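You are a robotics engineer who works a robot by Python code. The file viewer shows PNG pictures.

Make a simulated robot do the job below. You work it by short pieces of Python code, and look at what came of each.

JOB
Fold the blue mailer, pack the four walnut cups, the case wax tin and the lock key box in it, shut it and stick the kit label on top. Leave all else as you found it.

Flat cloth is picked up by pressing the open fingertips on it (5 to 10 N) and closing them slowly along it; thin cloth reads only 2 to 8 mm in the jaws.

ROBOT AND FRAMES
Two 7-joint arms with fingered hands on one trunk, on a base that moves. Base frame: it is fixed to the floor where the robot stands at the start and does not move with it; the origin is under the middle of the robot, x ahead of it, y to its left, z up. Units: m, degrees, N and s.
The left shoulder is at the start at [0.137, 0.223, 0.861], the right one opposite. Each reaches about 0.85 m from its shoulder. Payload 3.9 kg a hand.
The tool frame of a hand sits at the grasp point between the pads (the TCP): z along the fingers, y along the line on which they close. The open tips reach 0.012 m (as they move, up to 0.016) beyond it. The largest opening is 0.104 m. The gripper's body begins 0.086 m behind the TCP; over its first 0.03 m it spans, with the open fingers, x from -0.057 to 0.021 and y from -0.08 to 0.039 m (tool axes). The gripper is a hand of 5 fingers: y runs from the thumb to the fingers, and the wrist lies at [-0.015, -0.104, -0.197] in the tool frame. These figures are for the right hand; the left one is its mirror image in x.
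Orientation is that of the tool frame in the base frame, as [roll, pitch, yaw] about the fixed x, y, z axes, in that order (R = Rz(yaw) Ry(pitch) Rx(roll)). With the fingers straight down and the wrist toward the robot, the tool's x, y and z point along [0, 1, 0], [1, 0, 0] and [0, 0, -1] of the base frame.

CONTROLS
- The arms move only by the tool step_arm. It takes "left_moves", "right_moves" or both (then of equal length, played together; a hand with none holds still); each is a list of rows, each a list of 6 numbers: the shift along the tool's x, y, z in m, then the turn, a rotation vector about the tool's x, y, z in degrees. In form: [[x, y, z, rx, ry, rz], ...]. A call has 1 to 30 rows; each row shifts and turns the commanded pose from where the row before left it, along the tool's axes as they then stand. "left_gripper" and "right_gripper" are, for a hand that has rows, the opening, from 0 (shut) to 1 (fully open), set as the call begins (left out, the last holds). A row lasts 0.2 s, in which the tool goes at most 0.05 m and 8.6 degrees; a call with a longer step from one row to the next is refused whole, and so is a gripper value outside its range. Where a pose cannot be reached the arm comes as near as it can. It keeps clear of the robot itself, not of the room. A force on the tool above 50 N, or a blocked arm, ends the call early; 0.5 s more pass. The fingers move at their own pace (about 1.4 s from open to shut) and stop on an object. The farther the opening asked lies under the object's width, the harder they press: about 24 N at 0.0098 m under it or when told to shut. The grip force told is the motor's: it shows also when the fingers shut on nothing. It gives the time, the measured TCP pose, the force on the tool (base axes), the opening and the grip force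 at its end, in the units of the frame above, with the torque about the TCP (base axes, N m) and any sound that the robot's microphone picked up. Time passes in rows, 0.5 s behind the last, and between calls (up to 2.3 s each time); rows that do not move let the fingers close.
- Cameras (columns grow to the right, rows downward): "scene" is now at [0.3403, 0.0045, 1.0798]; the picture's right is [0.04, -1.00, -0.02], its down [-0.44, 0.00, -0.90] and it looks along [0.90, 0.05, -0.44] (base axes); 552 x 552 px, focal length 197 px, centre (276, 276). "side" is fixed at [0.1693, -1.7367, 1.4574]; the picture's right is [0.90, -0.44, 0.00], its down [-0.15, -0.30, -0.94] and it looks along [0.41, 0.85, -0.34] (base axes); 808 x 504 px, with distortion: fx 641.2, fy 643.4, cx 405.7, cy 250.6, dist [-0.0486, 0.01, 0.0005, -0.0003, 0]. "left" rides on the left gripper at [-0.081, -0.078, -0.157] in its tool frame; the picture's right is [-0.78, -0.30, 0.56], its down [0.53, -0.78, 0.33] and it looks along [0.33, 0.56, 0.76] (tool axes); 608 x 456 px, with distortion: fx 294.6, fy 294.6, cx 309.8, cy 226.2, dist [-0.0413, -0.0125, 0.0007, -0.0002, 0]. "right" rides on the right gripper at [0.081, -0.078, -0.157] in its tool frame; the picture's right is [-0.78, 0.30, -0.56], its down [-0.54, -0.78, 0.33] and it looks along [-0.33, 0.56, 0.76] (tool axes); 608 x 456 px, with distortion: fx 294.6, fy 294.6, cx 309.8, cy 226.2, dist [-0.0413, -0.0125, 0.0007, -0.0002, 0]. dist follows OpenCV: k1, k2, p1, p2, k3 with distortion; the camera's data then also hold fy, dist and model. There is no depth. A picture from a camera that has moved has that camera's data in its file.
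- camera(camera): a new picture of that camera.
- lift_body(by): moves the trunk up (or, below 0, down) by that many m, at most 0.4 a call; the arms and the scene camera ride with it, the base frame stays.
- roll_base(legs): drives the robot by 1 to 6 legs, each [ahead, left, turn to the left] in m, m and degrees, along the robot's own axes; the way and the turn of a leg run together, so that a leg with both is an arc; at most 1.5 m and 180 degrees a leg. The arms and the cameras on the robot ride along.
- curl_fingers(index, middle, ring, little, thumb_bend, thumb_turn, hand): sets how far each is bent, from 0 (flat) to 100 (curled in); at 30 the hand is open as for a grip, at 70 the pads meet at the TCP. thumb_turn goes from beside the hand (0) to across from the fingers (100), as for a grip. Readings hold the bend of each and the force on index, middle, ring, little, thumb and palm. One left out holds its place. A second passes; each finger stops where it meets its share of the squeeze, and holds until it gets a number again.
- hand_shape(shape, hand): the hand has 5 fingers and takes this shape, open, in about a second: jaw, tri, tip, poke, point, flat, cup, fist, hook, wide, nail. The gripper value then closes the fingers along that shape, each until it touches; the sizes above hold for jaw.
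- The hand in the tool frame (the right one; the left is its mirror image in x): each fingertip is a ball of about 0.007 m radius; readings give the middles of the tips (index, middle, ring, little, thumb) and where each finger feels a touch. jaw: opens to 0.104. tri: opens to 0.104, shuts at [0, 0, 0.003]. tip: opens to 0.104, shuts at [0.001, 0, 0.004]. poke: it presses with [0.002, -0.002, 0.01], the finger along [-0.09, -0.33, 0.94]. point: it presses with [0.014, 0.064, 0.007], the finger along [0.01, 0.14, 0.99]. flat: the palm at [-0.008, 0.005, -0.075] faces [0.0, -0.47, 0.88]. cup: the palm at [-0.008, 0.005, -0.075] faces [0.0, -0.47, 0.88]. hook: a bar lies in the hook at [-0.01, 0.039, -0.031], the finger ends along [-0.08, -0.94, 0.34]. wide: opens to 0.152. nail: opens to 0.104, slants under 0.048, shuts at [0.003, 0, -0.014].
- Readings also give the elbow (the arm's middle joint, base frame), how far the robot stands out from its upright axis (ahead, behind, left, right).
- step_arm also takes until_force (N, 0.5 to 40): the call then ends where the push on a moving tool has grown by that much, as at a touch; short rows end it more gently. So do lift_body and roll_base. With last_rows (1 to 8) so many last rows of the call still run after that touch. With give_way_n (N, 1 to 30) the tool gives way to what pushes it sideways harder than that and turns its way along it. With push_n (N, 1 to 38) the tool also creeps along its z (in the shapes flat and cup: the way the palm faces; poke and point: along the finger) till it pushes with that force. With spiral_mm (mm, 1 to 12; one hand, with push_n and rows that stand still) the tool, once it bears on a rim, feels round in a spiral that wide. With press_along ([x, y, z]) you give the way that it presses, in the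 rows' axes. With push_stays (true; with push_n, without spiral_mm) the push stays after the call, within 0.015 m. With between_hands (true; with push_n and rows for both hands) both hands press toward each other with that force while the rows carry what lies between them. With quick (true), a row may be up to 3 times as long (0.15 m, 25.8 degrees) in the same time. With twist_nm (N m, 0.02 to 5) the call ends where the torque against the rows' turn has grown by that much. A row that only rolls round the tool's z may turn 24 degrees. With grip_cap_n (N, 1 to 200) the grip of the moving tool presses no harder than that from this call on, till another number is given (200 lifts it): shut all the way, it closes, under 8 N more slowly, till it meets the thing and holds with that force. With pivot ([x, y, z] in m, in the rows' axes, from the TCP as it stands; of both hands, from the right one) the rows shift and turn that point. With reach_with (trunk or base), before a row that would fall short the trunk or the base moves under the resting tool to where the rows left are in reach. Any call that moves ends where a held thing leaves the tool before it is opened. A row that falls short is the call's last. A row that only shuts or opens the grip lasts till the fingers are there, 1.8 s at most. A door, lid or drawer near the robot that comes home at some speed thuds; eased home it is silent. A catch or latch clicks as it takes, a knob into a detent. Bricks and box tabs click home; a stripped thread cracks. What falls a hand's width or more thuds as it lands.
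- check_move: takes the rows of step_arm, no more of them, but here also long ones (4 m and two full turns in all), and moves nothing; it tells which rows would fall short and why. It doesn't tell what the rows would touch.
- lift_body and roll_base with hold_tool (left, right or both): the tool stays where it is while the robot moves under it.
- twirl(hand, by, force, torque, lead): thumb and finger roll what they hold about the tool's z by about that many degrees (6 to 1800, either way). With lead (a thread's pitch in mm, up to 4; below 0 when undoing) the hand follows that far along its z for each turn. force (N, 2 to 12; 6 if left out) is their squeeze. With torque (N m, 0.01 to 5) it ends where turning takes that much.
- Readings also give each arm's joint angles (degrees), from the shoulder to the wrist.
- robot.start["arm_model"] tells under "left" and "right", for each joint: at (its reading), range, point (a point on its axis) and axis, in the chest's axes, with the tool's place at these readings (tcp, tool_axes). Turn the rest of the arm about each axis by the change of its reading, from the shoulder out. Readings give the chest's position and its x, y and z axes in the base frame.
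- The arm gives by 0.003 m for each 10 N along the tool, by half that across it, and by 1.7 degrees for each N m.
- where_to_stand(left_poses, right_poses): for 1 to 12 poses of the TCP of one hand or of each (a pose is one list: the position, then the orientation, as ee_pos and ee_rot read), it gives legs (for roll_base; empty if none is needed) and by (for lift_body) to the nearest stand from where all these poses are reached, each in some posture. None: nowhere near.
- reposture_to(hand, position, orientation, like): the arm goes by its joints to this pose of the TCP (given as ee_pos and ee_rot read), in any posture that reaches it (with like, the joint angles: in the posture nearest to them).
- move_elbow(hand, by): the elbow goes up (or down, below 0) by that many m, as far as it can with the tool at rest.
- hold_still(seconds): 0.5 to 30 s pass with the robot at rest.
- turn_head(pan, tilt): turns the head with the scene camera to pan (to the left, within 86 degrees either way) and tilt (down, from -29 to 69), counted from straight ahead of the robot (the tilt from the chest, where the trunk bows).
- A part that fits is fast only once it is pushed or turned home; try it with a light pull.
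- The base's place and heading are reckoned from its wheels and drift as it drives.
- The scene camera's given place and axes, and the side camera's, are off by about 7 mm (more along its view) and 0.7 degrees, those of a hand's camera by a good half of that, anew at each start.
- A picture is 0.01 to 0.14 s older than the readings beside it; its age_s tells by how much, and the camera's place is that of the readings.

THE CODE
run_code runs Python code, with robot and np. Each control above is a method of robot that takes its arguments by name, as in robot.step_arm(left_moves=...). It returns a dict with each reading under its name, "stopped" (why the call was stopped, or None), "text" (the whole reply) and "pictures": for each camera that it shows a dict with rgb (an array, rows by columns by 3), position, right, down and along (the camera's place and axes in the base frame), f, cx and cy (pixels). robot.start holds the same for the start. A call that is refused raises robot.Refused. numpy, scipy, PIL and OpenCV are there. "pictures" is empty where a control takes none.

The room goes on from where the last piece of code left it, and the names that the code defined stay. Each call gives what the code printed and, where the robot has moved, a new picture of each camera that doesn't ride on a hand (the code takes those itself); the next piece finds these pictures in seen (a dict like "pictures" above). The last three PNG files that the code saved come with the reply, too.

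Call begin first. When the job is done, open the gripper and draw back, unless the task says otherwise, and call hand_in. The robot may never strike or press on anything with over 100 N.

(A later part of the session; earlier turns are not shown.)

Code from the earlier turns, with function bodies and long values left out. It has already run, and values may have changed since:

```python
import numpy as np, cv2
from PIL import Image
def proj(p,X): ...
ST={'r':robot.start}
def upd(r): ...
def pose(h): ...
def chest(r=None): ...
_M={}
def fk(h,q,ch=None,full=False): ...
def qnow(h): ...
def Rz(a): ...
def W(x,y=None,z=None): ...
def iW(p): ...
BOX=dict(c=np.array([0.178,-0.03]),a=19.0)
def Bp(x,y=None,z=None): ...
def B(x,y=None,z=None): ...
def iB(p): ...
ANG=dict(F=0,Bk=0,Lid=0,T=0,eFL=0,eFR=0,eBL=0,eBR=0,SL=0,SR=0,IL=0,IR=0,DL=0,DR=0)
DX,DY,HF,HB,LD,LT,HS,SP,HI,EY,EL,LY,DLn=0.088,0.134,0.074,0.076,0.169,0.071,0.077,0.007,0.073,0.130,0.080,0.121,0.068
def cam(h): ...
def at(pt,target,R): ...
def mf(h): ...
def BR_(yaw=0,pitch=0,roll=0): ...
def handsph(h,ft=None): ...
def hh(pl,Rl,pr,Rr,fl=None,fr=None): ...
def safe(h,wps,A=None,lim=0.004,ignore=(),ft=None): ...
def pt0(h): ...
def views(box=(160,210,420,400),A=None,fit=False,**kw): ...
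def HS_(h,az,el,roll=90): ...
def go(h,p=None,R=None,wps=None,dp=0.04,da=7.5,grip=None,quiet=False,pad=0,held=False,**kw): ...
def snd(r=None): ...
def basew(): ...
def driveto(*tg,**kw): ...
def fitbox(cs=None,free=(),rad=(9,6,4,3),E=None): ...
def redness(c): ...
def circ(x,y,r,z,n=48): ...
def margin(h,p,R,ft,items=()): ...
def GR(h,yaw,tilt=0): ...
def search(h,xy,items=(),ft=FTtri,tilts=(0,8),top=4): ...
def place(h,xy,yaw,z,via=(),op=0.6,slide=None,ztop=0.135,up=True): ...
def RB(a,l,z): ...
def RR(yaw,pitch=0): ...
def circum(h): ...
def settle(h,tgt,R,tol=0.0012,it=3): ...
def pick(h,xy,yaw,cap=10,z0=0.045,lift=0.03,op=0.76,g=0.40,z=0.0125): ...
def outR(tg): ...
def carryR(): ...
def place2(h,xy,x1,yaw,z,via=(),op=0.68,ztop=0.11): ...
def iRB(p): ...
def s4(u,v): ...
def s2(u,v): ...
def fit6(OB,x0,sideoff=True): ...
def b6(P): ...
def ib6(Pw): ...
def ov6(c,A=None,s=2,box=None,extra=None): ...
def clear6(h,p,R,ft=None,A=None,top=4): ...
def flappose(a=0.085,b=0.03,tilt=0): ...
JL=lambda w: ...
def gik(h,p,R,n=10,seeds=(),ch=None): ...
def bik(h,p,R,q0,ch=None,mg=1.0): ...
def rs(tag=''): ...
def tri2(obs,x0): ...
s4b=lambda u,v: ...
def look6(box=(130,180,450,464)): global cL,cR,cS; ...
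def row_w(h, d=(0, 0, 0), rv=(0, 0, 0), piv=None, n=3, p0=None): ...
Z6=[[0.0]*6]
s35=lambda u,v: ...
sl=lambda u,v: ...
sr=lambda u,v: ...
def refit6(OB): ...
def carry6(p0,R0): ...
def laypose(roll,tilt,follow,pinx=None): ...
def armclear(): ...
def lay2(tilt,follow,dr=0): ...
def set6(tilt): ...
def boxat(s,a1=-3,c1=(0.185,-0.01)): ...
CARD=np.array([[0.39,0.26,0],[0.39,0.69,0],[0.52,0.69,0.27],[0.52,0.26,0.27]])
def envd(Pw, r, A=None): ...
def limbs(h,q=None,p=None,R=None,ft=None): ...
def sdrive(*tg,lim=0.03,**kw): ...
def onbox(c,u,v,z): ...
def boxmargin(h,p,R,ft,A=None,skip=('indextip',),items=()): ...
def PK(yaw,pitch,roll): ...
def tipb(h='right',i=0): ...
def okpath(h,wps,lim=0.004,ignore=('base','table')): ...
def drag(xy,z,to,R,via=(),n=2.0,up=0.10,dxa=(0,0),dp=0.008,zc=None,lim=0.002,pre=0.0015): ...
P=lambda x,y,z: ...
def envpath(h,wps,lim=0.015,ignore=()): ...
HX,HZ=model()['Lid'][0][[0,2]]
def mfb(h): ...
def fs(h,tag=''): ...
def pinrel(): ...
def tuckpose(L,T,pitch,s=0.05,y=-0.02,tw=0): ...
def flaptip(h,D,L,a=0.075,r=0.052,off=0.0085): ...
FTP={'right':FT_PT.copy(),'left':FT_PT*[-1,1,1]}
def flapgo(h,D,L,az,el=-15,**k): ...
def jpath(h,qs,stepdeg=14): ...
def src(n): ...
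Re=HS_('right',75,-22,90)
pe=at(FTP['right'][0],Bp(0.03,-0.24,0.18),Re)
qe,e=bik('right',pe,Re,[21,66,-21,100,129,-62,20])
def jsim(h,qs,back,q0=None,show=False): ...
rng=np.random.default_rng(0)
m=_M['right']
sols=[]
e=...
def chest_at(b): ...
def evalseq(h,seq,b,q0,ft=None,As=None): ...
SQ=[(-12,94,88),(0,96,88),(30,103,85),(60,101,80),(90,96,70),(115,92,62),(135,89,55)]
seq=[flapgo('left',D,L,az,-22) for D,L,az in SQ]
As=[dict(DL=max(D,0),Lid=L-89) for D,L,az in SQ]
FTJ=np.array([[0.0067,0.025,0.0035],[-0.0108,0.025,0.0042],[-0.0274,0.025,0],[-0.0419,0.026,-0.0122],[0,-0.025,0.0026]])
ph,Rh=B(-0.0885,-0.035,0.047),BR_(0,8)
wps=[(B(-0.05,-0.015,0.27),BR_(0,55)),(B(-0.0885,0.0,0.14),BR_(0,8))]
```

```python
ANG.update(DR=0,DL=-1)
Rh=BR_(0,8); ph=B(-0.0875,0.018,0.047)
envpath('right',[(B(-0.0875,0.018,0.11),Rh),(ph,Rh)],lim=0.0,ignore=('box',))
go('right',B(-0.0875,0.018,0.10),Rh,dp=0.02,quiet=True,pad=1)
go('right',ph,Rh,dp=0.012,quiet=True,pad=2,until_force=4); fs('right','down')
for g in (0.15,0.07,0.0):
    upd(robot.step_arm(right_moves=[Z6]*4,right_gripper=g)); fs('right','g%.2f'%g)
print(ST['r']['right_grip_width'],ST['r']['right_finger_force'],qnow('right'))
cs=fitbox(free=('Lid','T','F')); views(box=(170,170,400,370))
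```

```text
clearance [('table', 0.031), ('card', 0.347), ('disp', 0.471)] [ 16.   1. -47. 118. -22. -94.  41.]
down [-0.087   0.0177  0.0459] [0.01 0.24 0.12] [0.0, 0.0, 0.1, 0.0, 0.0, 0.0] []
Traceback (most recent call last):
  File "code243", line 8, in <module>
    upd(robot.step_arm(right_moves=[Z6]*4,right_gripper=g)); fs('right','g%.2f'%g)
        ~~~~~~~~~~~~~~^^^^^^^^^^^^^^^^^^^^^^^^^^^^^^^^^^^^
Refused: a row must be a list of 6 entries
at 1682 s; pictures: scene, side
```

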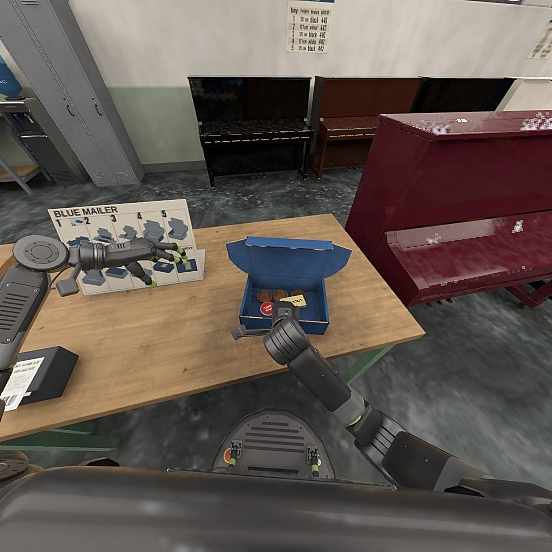

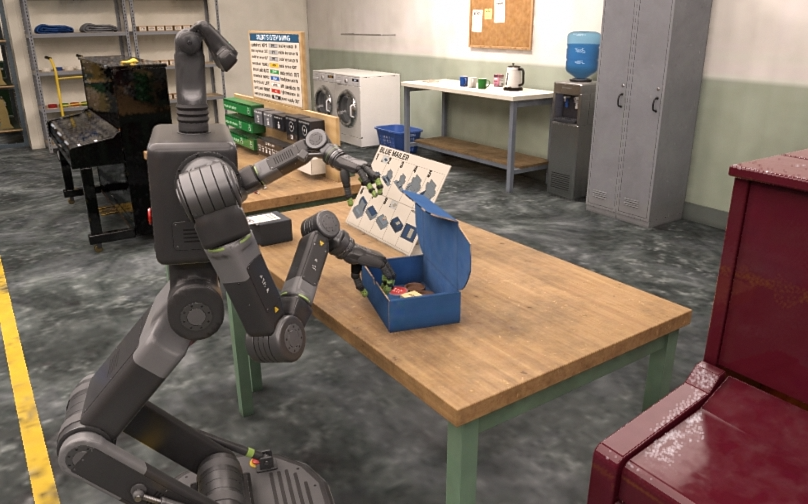

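```python
print(Z6); Z0=[0.0]*6
for g in (0.15,0.07,0.0):
    upd(robot.step_arm(right_moves=[Z0]*4,right_gripper=g)); fs('right','g%.2f'%g)
print(ST['r']['right_grip_width'],ST['r']['right_finger_force'],qnow('right'), ST['r']['right_fingertips'])
cs=fitbox(free=('Lid','T','F')); views(box=(170,170,400,370))
```

```text
[[0.0, 0.0, 0.0, 0.0, 0.0, 0.0]]
g0.15 [-0.0868  0.0178  0.0462] [-0.09  0.16 -0.08] [0.0, 0.1, 0.0, 0.0, 0.1, 0.0] []
g0.07 [-0.0855  0.0161  0.0471] [ 0.1  -0.09  0.25] [0.0, 0.1, 0.4, 0.5, 0.1, 0.0] []
g0.00 [-0.0871  0.0179  0.0453] [ 0.42  0.13 -0.49] [11.5, 5.0, 2.2, 1.3, 19.8, 0.0] ['stopped in row 1 (right hand): the held thing left the tool; the commanded pose is now the measured one']
0.0034 23.4 [ 17.7   3.3 -49.5 118.5 -19.9 -95.2  43.9] [[0.007, 0.007, 0.0033], [-0.0094, 0.0072, 0.0035], [-0.028, 0.0073, -0.0001], [-0.0417, 0.0077, -0.0128], [0.0011, -0.005, 0.0015]]
edges {'c': array([ 0.1901, -0.0215]), 'a': -18.27364294893932} {'Lid': 4.5, 'T': 68.2, 'F': 90.0} 171 0.91
at 1687 s; pictures: scene, side, a.png, b.png
```

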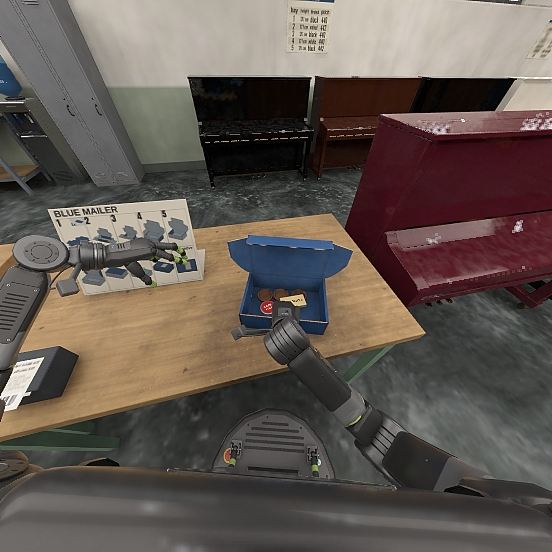

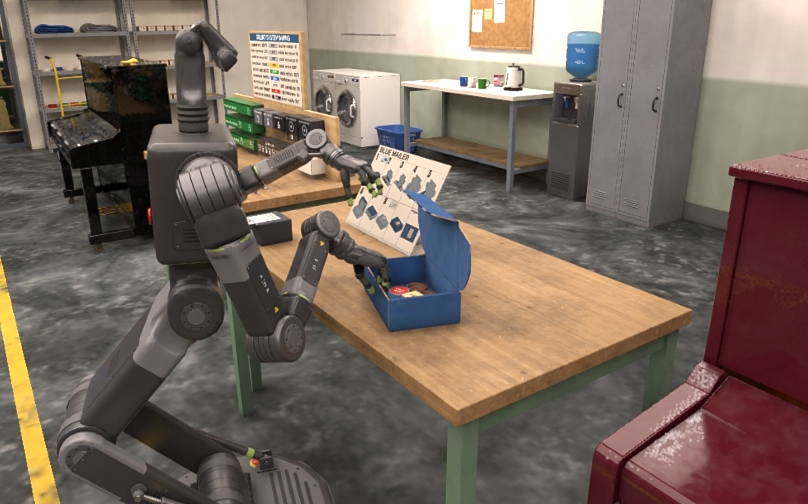

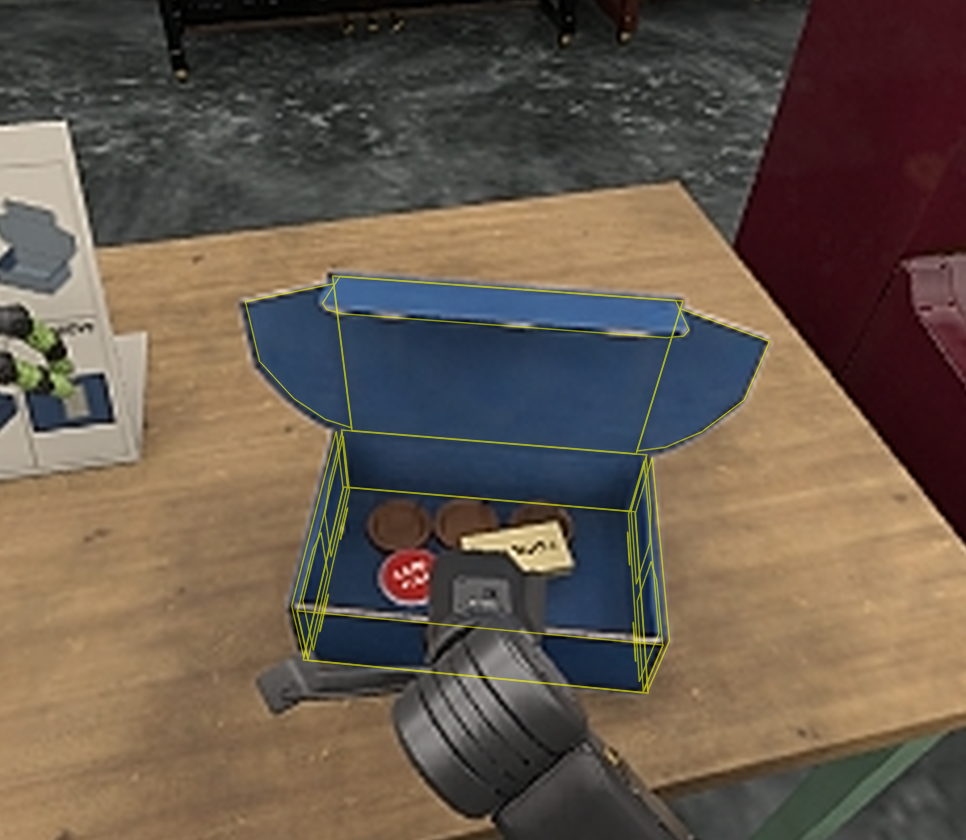

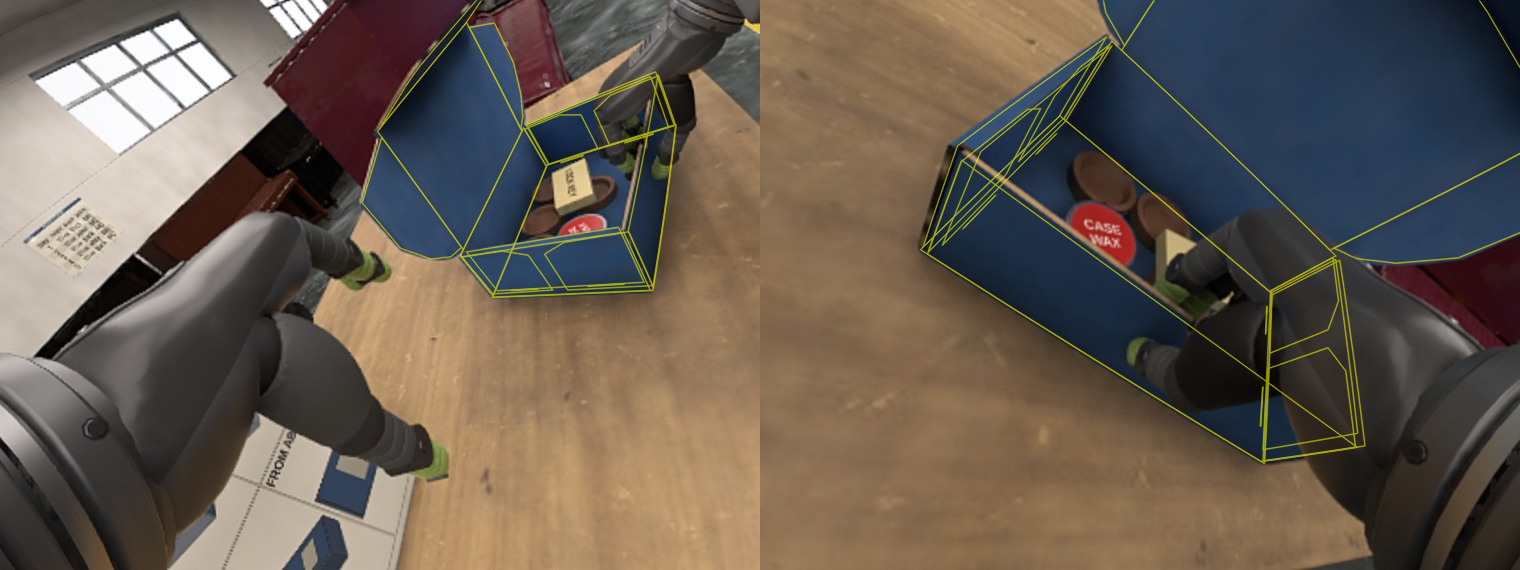

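```python
def pressdown(h,n=10,rows=8):
    p,R=pose(h); d=R.T@np.array([0,0,-1.])
    r=upd(robot.step_arm(**{h+'_moves':[Z0]*rows},push_n=n,push_stays=True,press_along=[float(x) for x in d])); fs(h,'press'); return r
pressdown('right',10)
pt0('left'); upd(robot.hold_still(seconds=1.0)); print(ST['r']['left_fingertips']); fs('right')
R1=HS_('left',86,-22,90)
wps=[(at(FTP['left'][0],Bp(0.06,0.26,0.17),HS_('left',75,-22,90)),HS_('left',75,-22,90)),(at(FTP['left'][0],Bp(0.108,0.225,0.155),R1),R1)]
envpath('left',wps,lim=0.0,ignore=('box',)); print(safe('left',wps))
```

```text
press [-0.0893  0.016   0.0448] [-0.57  0.37  8.92] [10.6, 5.8, 2.9, 3.1, 22.8, 0.1] []
left [[-0.0124, 0.0982, -0.0264], [0.0096, -0.0069, -0.0583], [0.0245, -0.0099, -0.0629], [0.0365, -0.0094, -0.0668], [-0.0211, 0.035, -0.0362]]
[[-0.0121, 0.0989, -0.0279], [0.0096, -0.0069, -0.0583], [0.0245, -0.0099, -0.0629], [0.0365, -0.0094, -0.0668], [-0.0211, 0.035, -0.0362]]
 [-0.089   0.0154  0.0446] [-0.2   2.69  9.24] [12.6, 5.1, 2.9, 2.0, 23.2, 0.1] []
clearance [('card', 0.036), ('disp', 0.087), ('table', 0.128)] [  63.   32.  -32.   34.  108. -106.   -5.]
True
at 1694 s; pictures: scene, side
```

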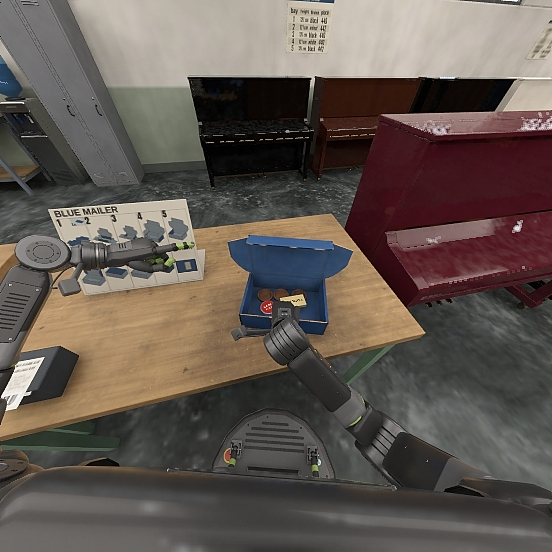

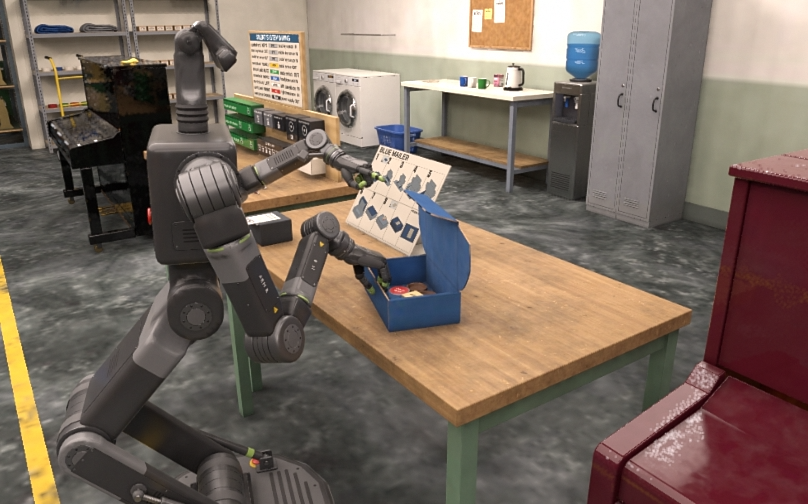

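```python
from PIL import ImageDraw
print(CARD)
def drawW(c,polys,s=2,box=None,name='a.png'):
    im=Image.fromarray(c['rgb']); box=box or (0,0,*im.size); im=im.crop(box).resize((int((box[2]-box[0])*s),int((box[3]-box[1])*s)),Image.BICUBIC); d=ImageDraw.Draw(im)
    for Q in polys:
        u=(np.array([proj(c,W(x))[0] for x in Q])+0.5-np.array(box[:2]))*s; d.line([tuple(x) for x in np.r_[u,u[:1]]],fill=(255,0,0))
    im.save(name)
c=cam('scene'); drawW(c,[CARD,np.array([[0,-0.445,0],[0.754,-0.445,0],[0.754,0.94,0],[0,0.94,0]]),np.array([[0.01,0.61,0.08],[0.2,0.61,0.08],[0.2,0.73,0.08],[0.01,0.73,0.08]])],s=2.5,box=(0,180,440,460))
for az in (70,76,80):
    R1=HS_('left',az,-22,90)
    wps=[(at(FTP['left'][0],Bp(0.06,0.25,0.17),HS_('left',70,-22,90)),HS_('left',70,-22,90)),(at(FTP['left'][0],Bp(0.106,0.215,0.155),R1),R1),flapgo('left',-16,94,az,-22)]
    envpath('left',wps,lim=0.0,ignore=('box',)); print([boxmargin('left',*w,FTP['left'],skip=()) for w in wps])
```

```text
[[0.39 0.26 0.  ]
 [0.39 0.69 0.  ]
 [0.52 0.69 0.27]
 [0.52 0.26 0.27]]
clearance [('disp', 0.085), ('card', 0.091), ('table', 0.124)] [ 42.  38. -25.  75. 108. -78.  22.]
[(np.float64(0.05686225748889668), 'DL-indextip'), (np.float64(0.023925412494422732), 'DL-indextip'), (np.float64(0.010514214274527674), 'DL-index')]
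clearance [('card', 0.08), ('disp', 0.085), ('table', 0.127)] [ 47.  36. -27.  66. 109. -86.  15.]
[(np.float64(0.05686225748889668), 'DL-indextip'), (np.float64(0.023925412494422732), 'DL-indextip'), (np.float64(0.012013712640642183), 'DL-indextip')]
clearance [('card', 0.065), ('disp', 0.085), ('table', 0.127)] [ 50.  34. -28.  59. 110. -91.  11.]
[(np.float64(0.05686225748889668), 'DL-indextip'), (np.float64(0.023925412494422732), 'DL-indextip'), (np.float64(0.012013712640642183), 'DL-indextip')]
at 1694 s; pictures: scene, side, a.png
```

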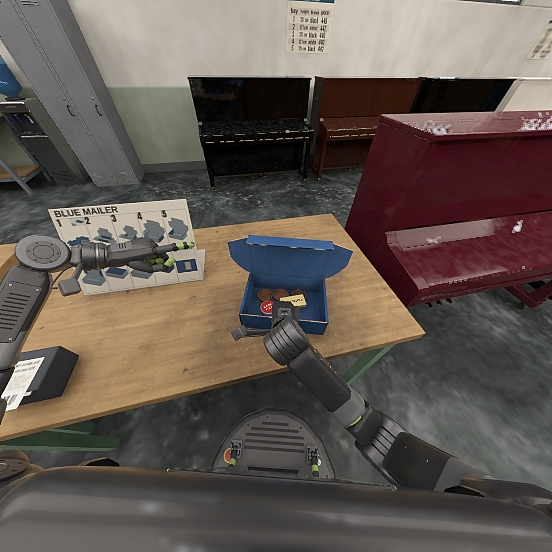

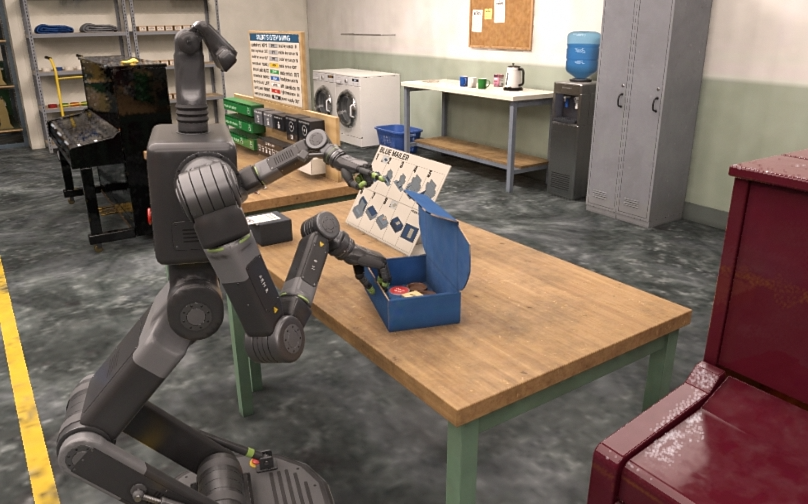

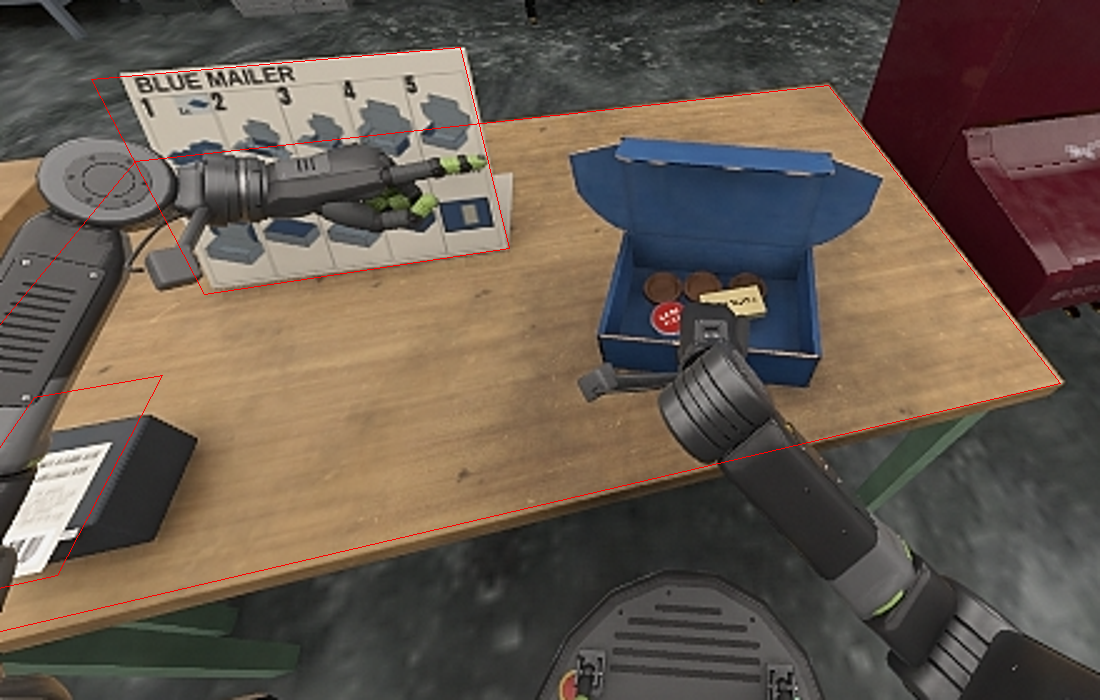

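```python
az=78; R1=HS_('left',az,-22,90)
wps=[(at(FTP['left'][0],Bp(0.06,0.25,0.17),HS_('left',70,-22,90)),HS_('left',70,-22,90)),(at(FTP['left'][0],Bp(0.106,0.215,0.155),R1),R1)]
go('left',wps=wps,dp=0.025,da=6,quiet=True,pad=1)
go('left',*flapgo('left',-14,94,az,-22),dp=0.012,quiet=True,pad=3); fs('left'); fs('right'); print(qnow('left'),tipb('left'),flaptip('left',-14,94))
F0=mfb('left')
cs=fitbox(free=('Lid','T','DL')); views(box=(170,170,400,370))
```

```text
[0.0077 0.2006 0.163 ] [-0.2  -0.19  0.32] [0.0, 0.0, 0.0, 0.1, 0.0, 0.0] []
 [-0.0886  0.0155  0.0445] [-1.08  1.75 10.26] [12.3, 5.0, 1.2, 2.7, 22.5, 0.0] []
[ 47.1  35.1 -25.1  64.6 108.4 -89.   13.9] [0.1062 0.1687 0.1544] [0.1049 0.1694 0.1538]
edges {'c': array([ 0.1903, -0.0216]), 'a': -18.516147938179802} {'Lid': 4.6, 'T': 61.6, 'DL': 0.8} 147 0.77
at 1700 s; pictures: scene, side, a.png, b.png
```

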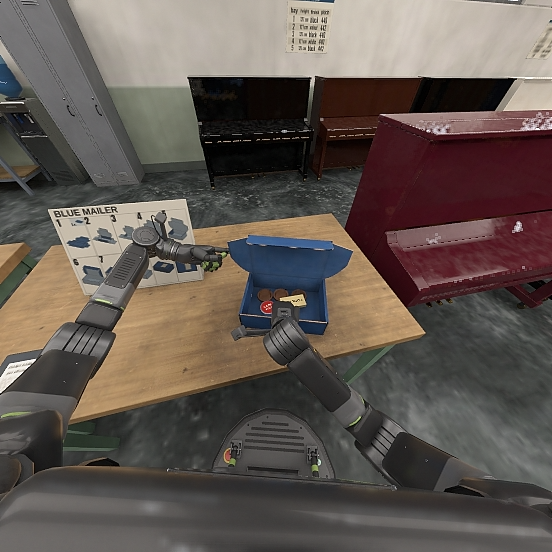

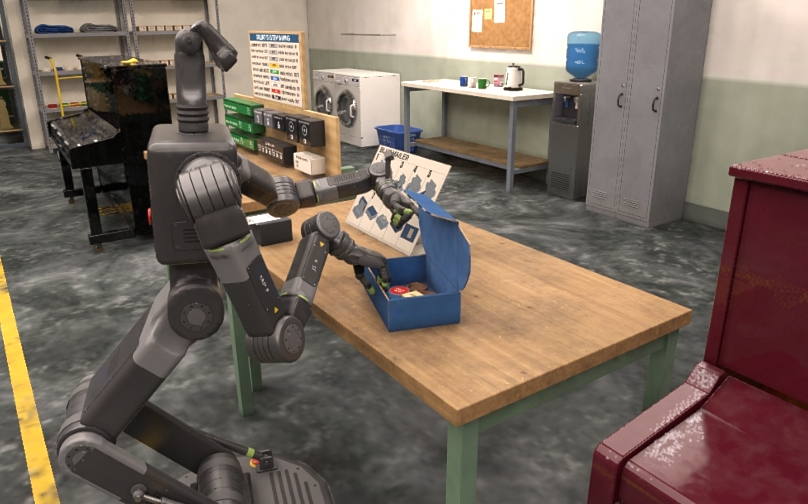

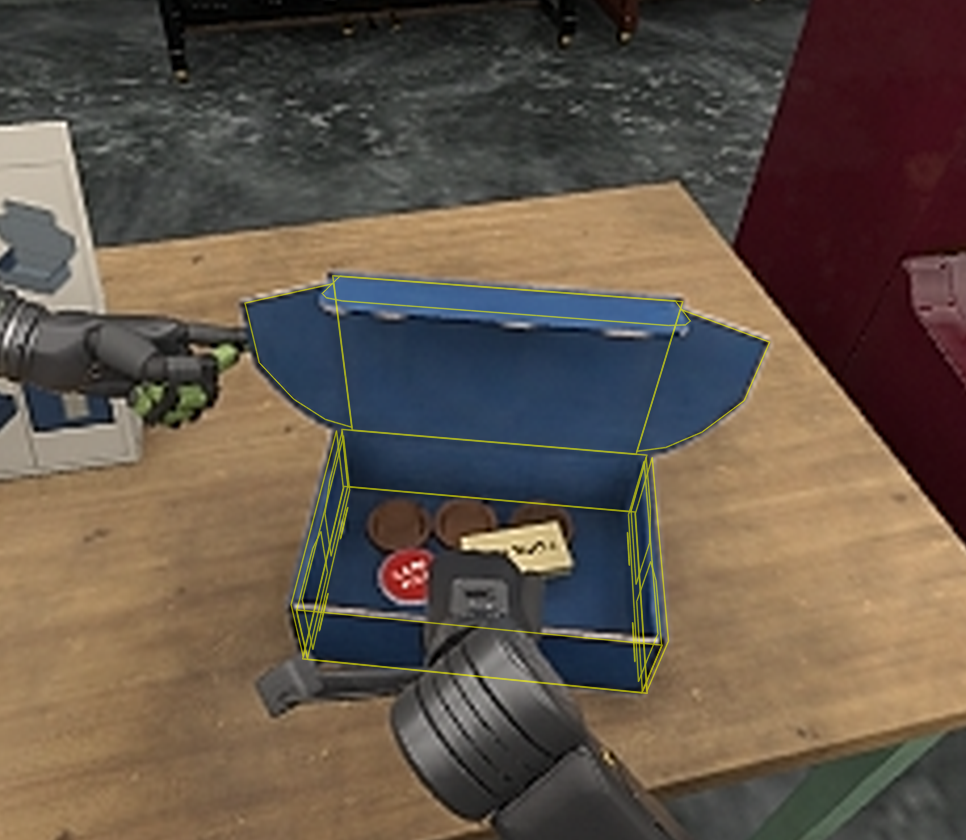

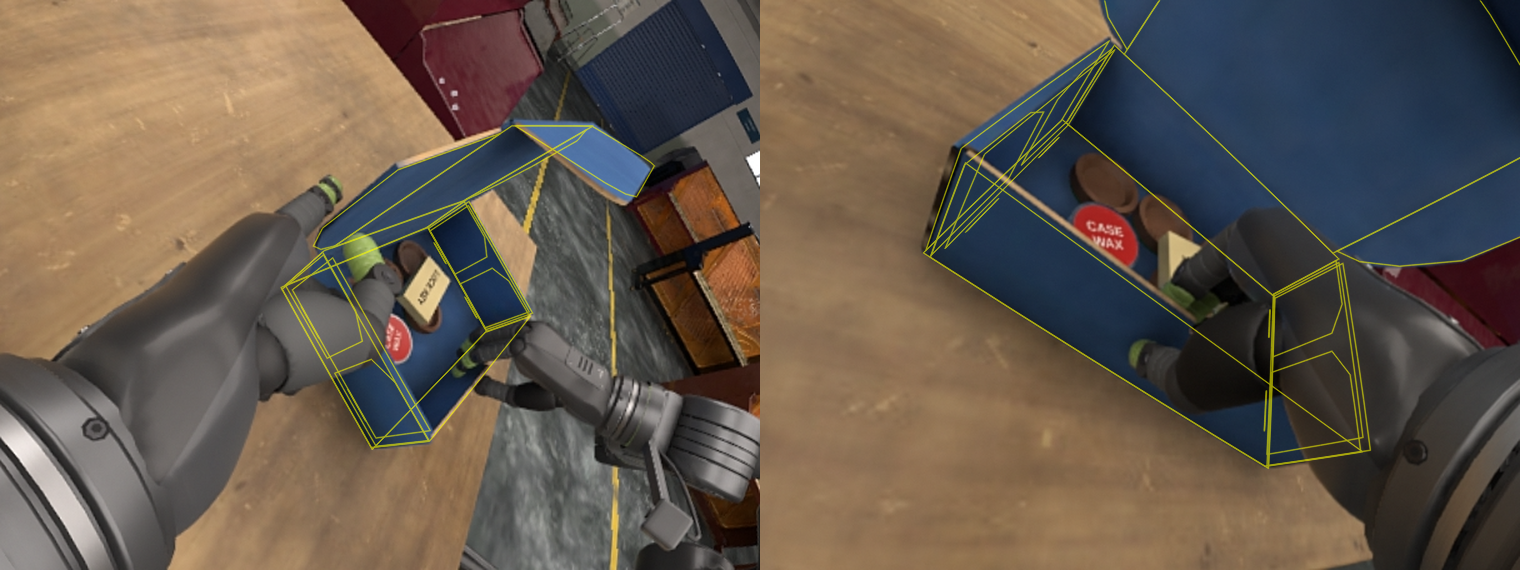

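```python
ANG['T']=67
def flapsteps(h,seq,el=-22,fmax=7,**k):
    o='right' if h=='left' else 'left'
    for D,L,az in seq:
        r=go(h,*flapgo(h,D,L,az,el,**k),dp=0.005,da=3,quiet=True,pad=2)
        F=mfb(h); print((D,L,az),'tip',tipb(h).round(4),'F',F,'idx',r[h+'_finger forces'],'hold',mfb(o),[x for x in snd() if 'stops so far' not in x])
        if np.linalg.norm(F)>fmax: print('too much'); break
flapsteps('left',[(0,96,80),(15,100,80),(30,103,80),(45,103,80)])
ANG.update(DL=45,Lid=14)
cs=fitbox(free=('Lid','DL')); views(box=(170,170,400,370))
```

```text
(0, 96, 80) tip [0.095  0.172  0.1524] F [ 0.51 -0.08  0.11] idx [0.6, 0.0, 0.0, 0.1, 0.1, 0.1] hold [-0.73 -0.08 10.2 ] []
(15, 100, 80) tip [0.0775 0.1743 0.1538] F [ 0.85 -0.09  0.2 ] idx [1.8, 0.0, 0.1, 0.0, 0.1, 0.1] hold [-0.69  0.11 10.22] []
(30, 103, 80) tip [0.061  0.1718 0.1475] F [1.73 0.5  0.81] idx [2.0, 0.0, 0.0, 0.0, 0.1, 0.0] hold [-1.35 -1.28 10.32] []
(45, 103, 80) tip [0.0456 0.1631 0.1434] F [2.28 2.65 0.29] idx [3.4, 0.0, 0.1, 0.0, 0.0, 0.1] hold [-2.57 -1.84 10.78] []
edges {'c': array([ 0.1898, -0.0217]), 'a': -18.58343544608558} {'Lid': 19.7, 'DL': 37.2} 106 0.76
at 1708 s; pictures: scene, side, a.png, b.png
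```

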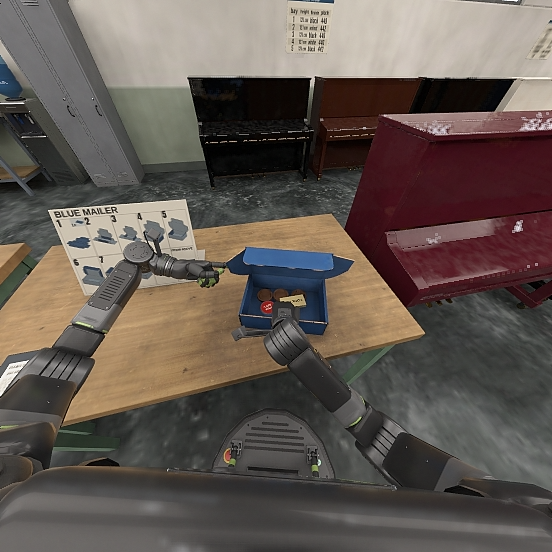

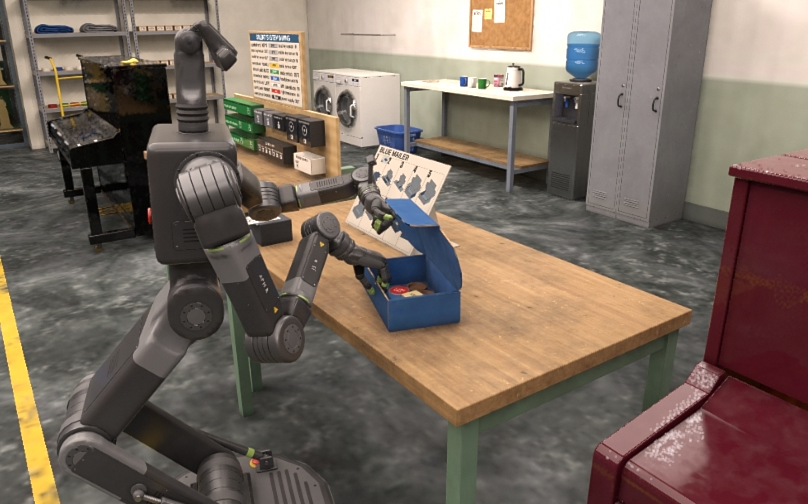

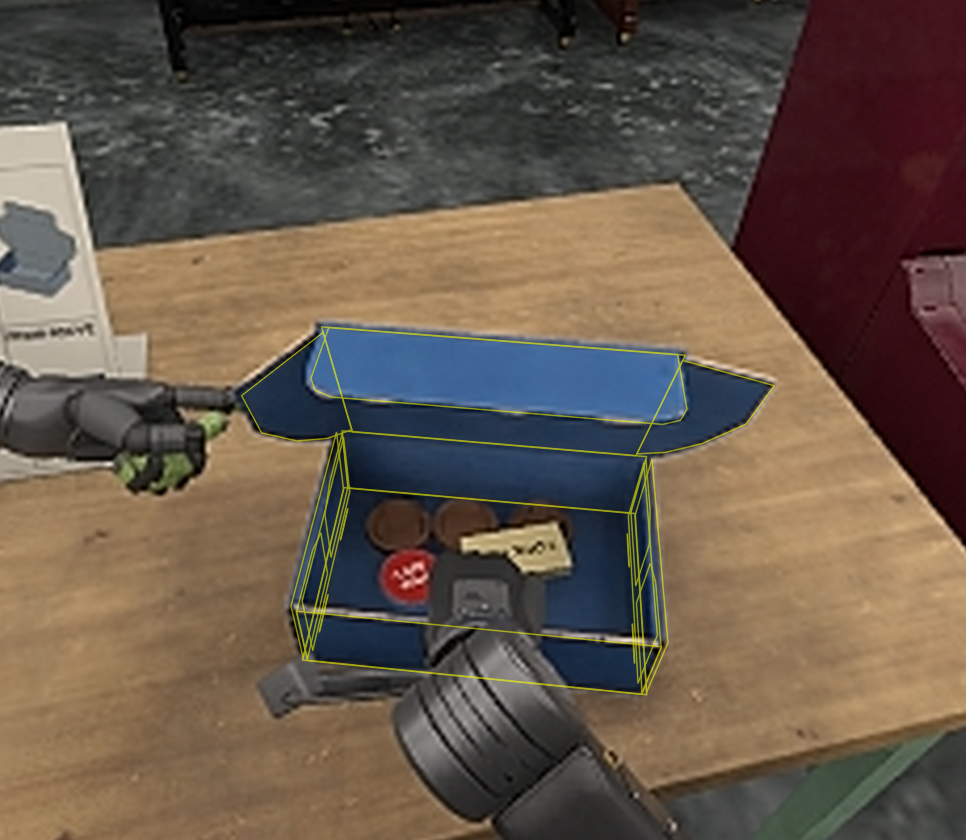

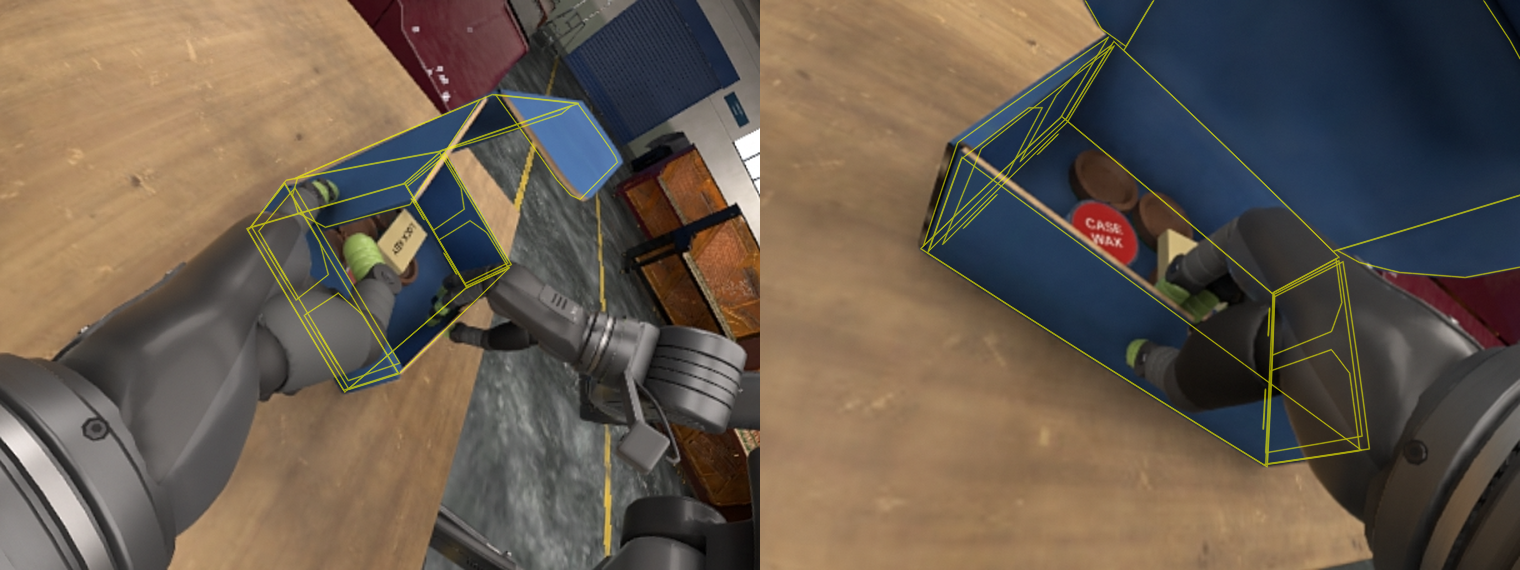

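```python
def flaprel(h):
    sg=1 if h=='left' else -1; P=tipb(h)-np.array([HX,sg*LY,HZ]); l=np.radians(ANG['Bk']+ANG['Lid']); d=np.radians(ANG['DL' if h=='left' else 'DR'])
    a=P@[np.cos(l),0,np.sin(l)]; m=P@[-np.sin(l),0,np.cos(l)]; y=sg*P[1]
    return np.round([a,y*np.cos(d)+m*np.sin(d),y*np.sin(d)-m*np.cos(d)],4)
print(flaprel('left'))
flapsteps('left',[(52,108,80),(66,106,78),(80,103,74),(95,100,70)],r=0.048)
ANG.update(DL=93,Lid=12)
cs=fitbox(free=('Lid','DL')); print(flaprel('left'),qnow('left'),envd(*limbs('left'))); views(box=(170,170,400,370))
```

```text
[0.0763 0.0459 0.0096]
(52, 108, 80) tip [0.0343 0.157  0.1385] F [2.75 1.71 1.21] idx [3.1, 0.0, 0.0, 0.1, 0.0, 0.1] hold [-0.71 -1.3   9.53] []
(66, 106, 78) tip [0.0288 0.1464 0.1355] F [ 1.71  2.07 -0.05] idx [1.7, 0.1, 0.1, 0.0, 0.0, 0.0] hold [-1.23 -1.3  10.53] []
(80, 103, 74) tip [0.0289 0.1391 0.14  ] F [0.53 1.77 0.36] idx [2.4, 0.0, 0.2, 0.0, 0.0, 0.0] hold [-0.11 -0.72 10.3 ] []
(95, 100, 70) tip [0.0299 0.1261 0.1377] F [-0.65  1.77  0.11] idx [1.9, 0.0, 0.1, 0.0, 0.0, 0.1] hold [ 0.9  -0.63  9.64] []
edges {'c': array([ 0.188 , -0.0219]), 'a': -17.866971819086665} {'Lid': 5.6, 'DL': 95.0} 100 1.1
[0.0646 0.0505 0.0099] [ 26.2  42.6 -21.6  97.9 105.7 -69.   29.6] {'box': np.float64(0.001639254163908501), 'card': np.float64(0.18919347367904957), 'disp': np.float64(0.07110980059045321), 'table': np.float64(0.10054989502351461), 'table2': np.float64(0.4744801321946362), 'piano': np.float64(0.680501029808946)}
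at 1716 s; pictures: scene, side, a.png, b.png
```

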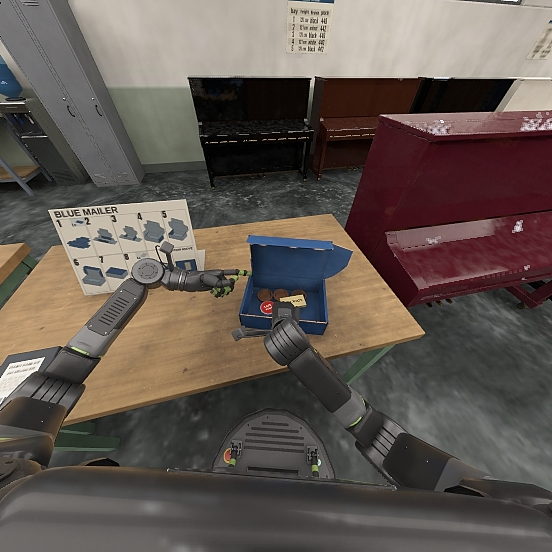

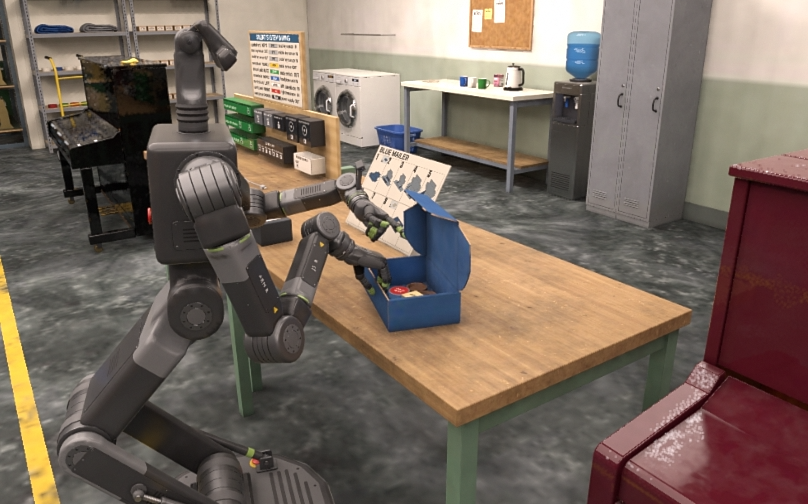

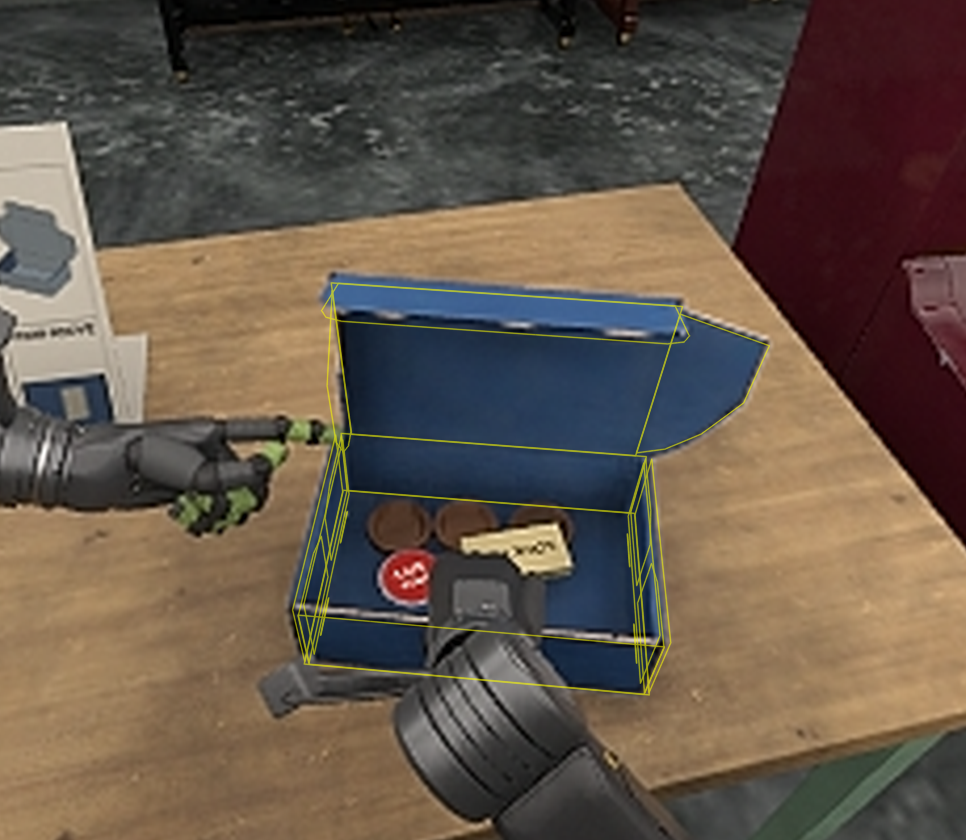

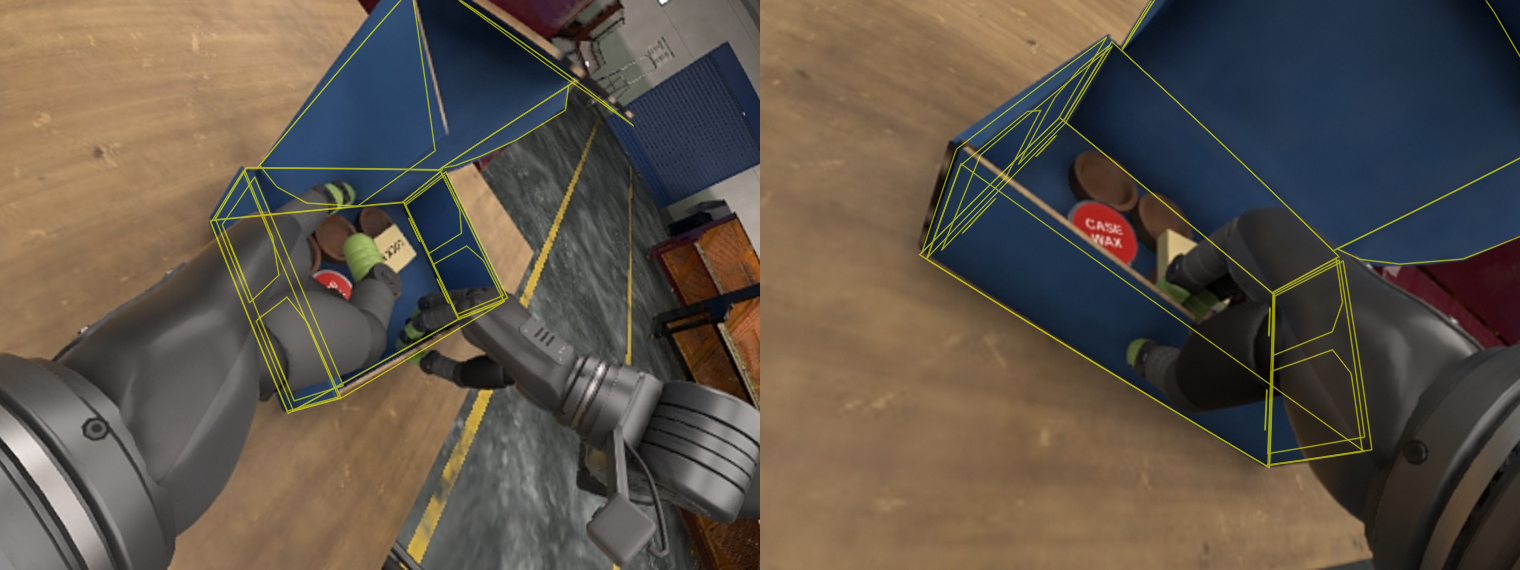

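```python
BOX.update(c=np.array([0.1898,-0.0217]),a=-18.5); ANG['Lid']=4
flapsteps('left',[(102,93,68),(115,91,62),(130,88,55)],r=0.047,a=0.078)
upd(robot.hold_still(seconds=1.0))
ANG.update(DL=130,Lid=-1)
cs=fitbox(free=('Lid',)); print(flaprel('left')); views(box=(170,170,400,370))
```

```text
(102, 93, 68) tip [0.0316 0.1172 0.1478] F [0.05 1.69 0.01] idx [1.5, 0.1, 0.0, 0.0, 0.0, 0.1] hold [1.11 0.35 9.32] []
(115, 91, 62) tip [0.0358 0.1057 0.1582] F [-0.08  2.16 -0.33] idx [2.1, 0.0, 0.0, 0.1, 0.0, 0.0] hold [-0.17 -1.57 10.09] []
(130, 88, 55) tip [0.0534 0.0954 0.1559] F [-1.15  1.78 -0.01] idx [1.9, 0.1, 0.0, 0.0, 0.0, 0.0] hold [ 1.7  -0.78  9.59] []
edges {'c': array([ 0.1893, -0.0249]), 'a': -19.81207987674076} {'Lid': -4.3} 101 0.98
[0.0749 0.0485 0.0122]
at 1724 s; pictures: scene, side, a.png, b.png
```

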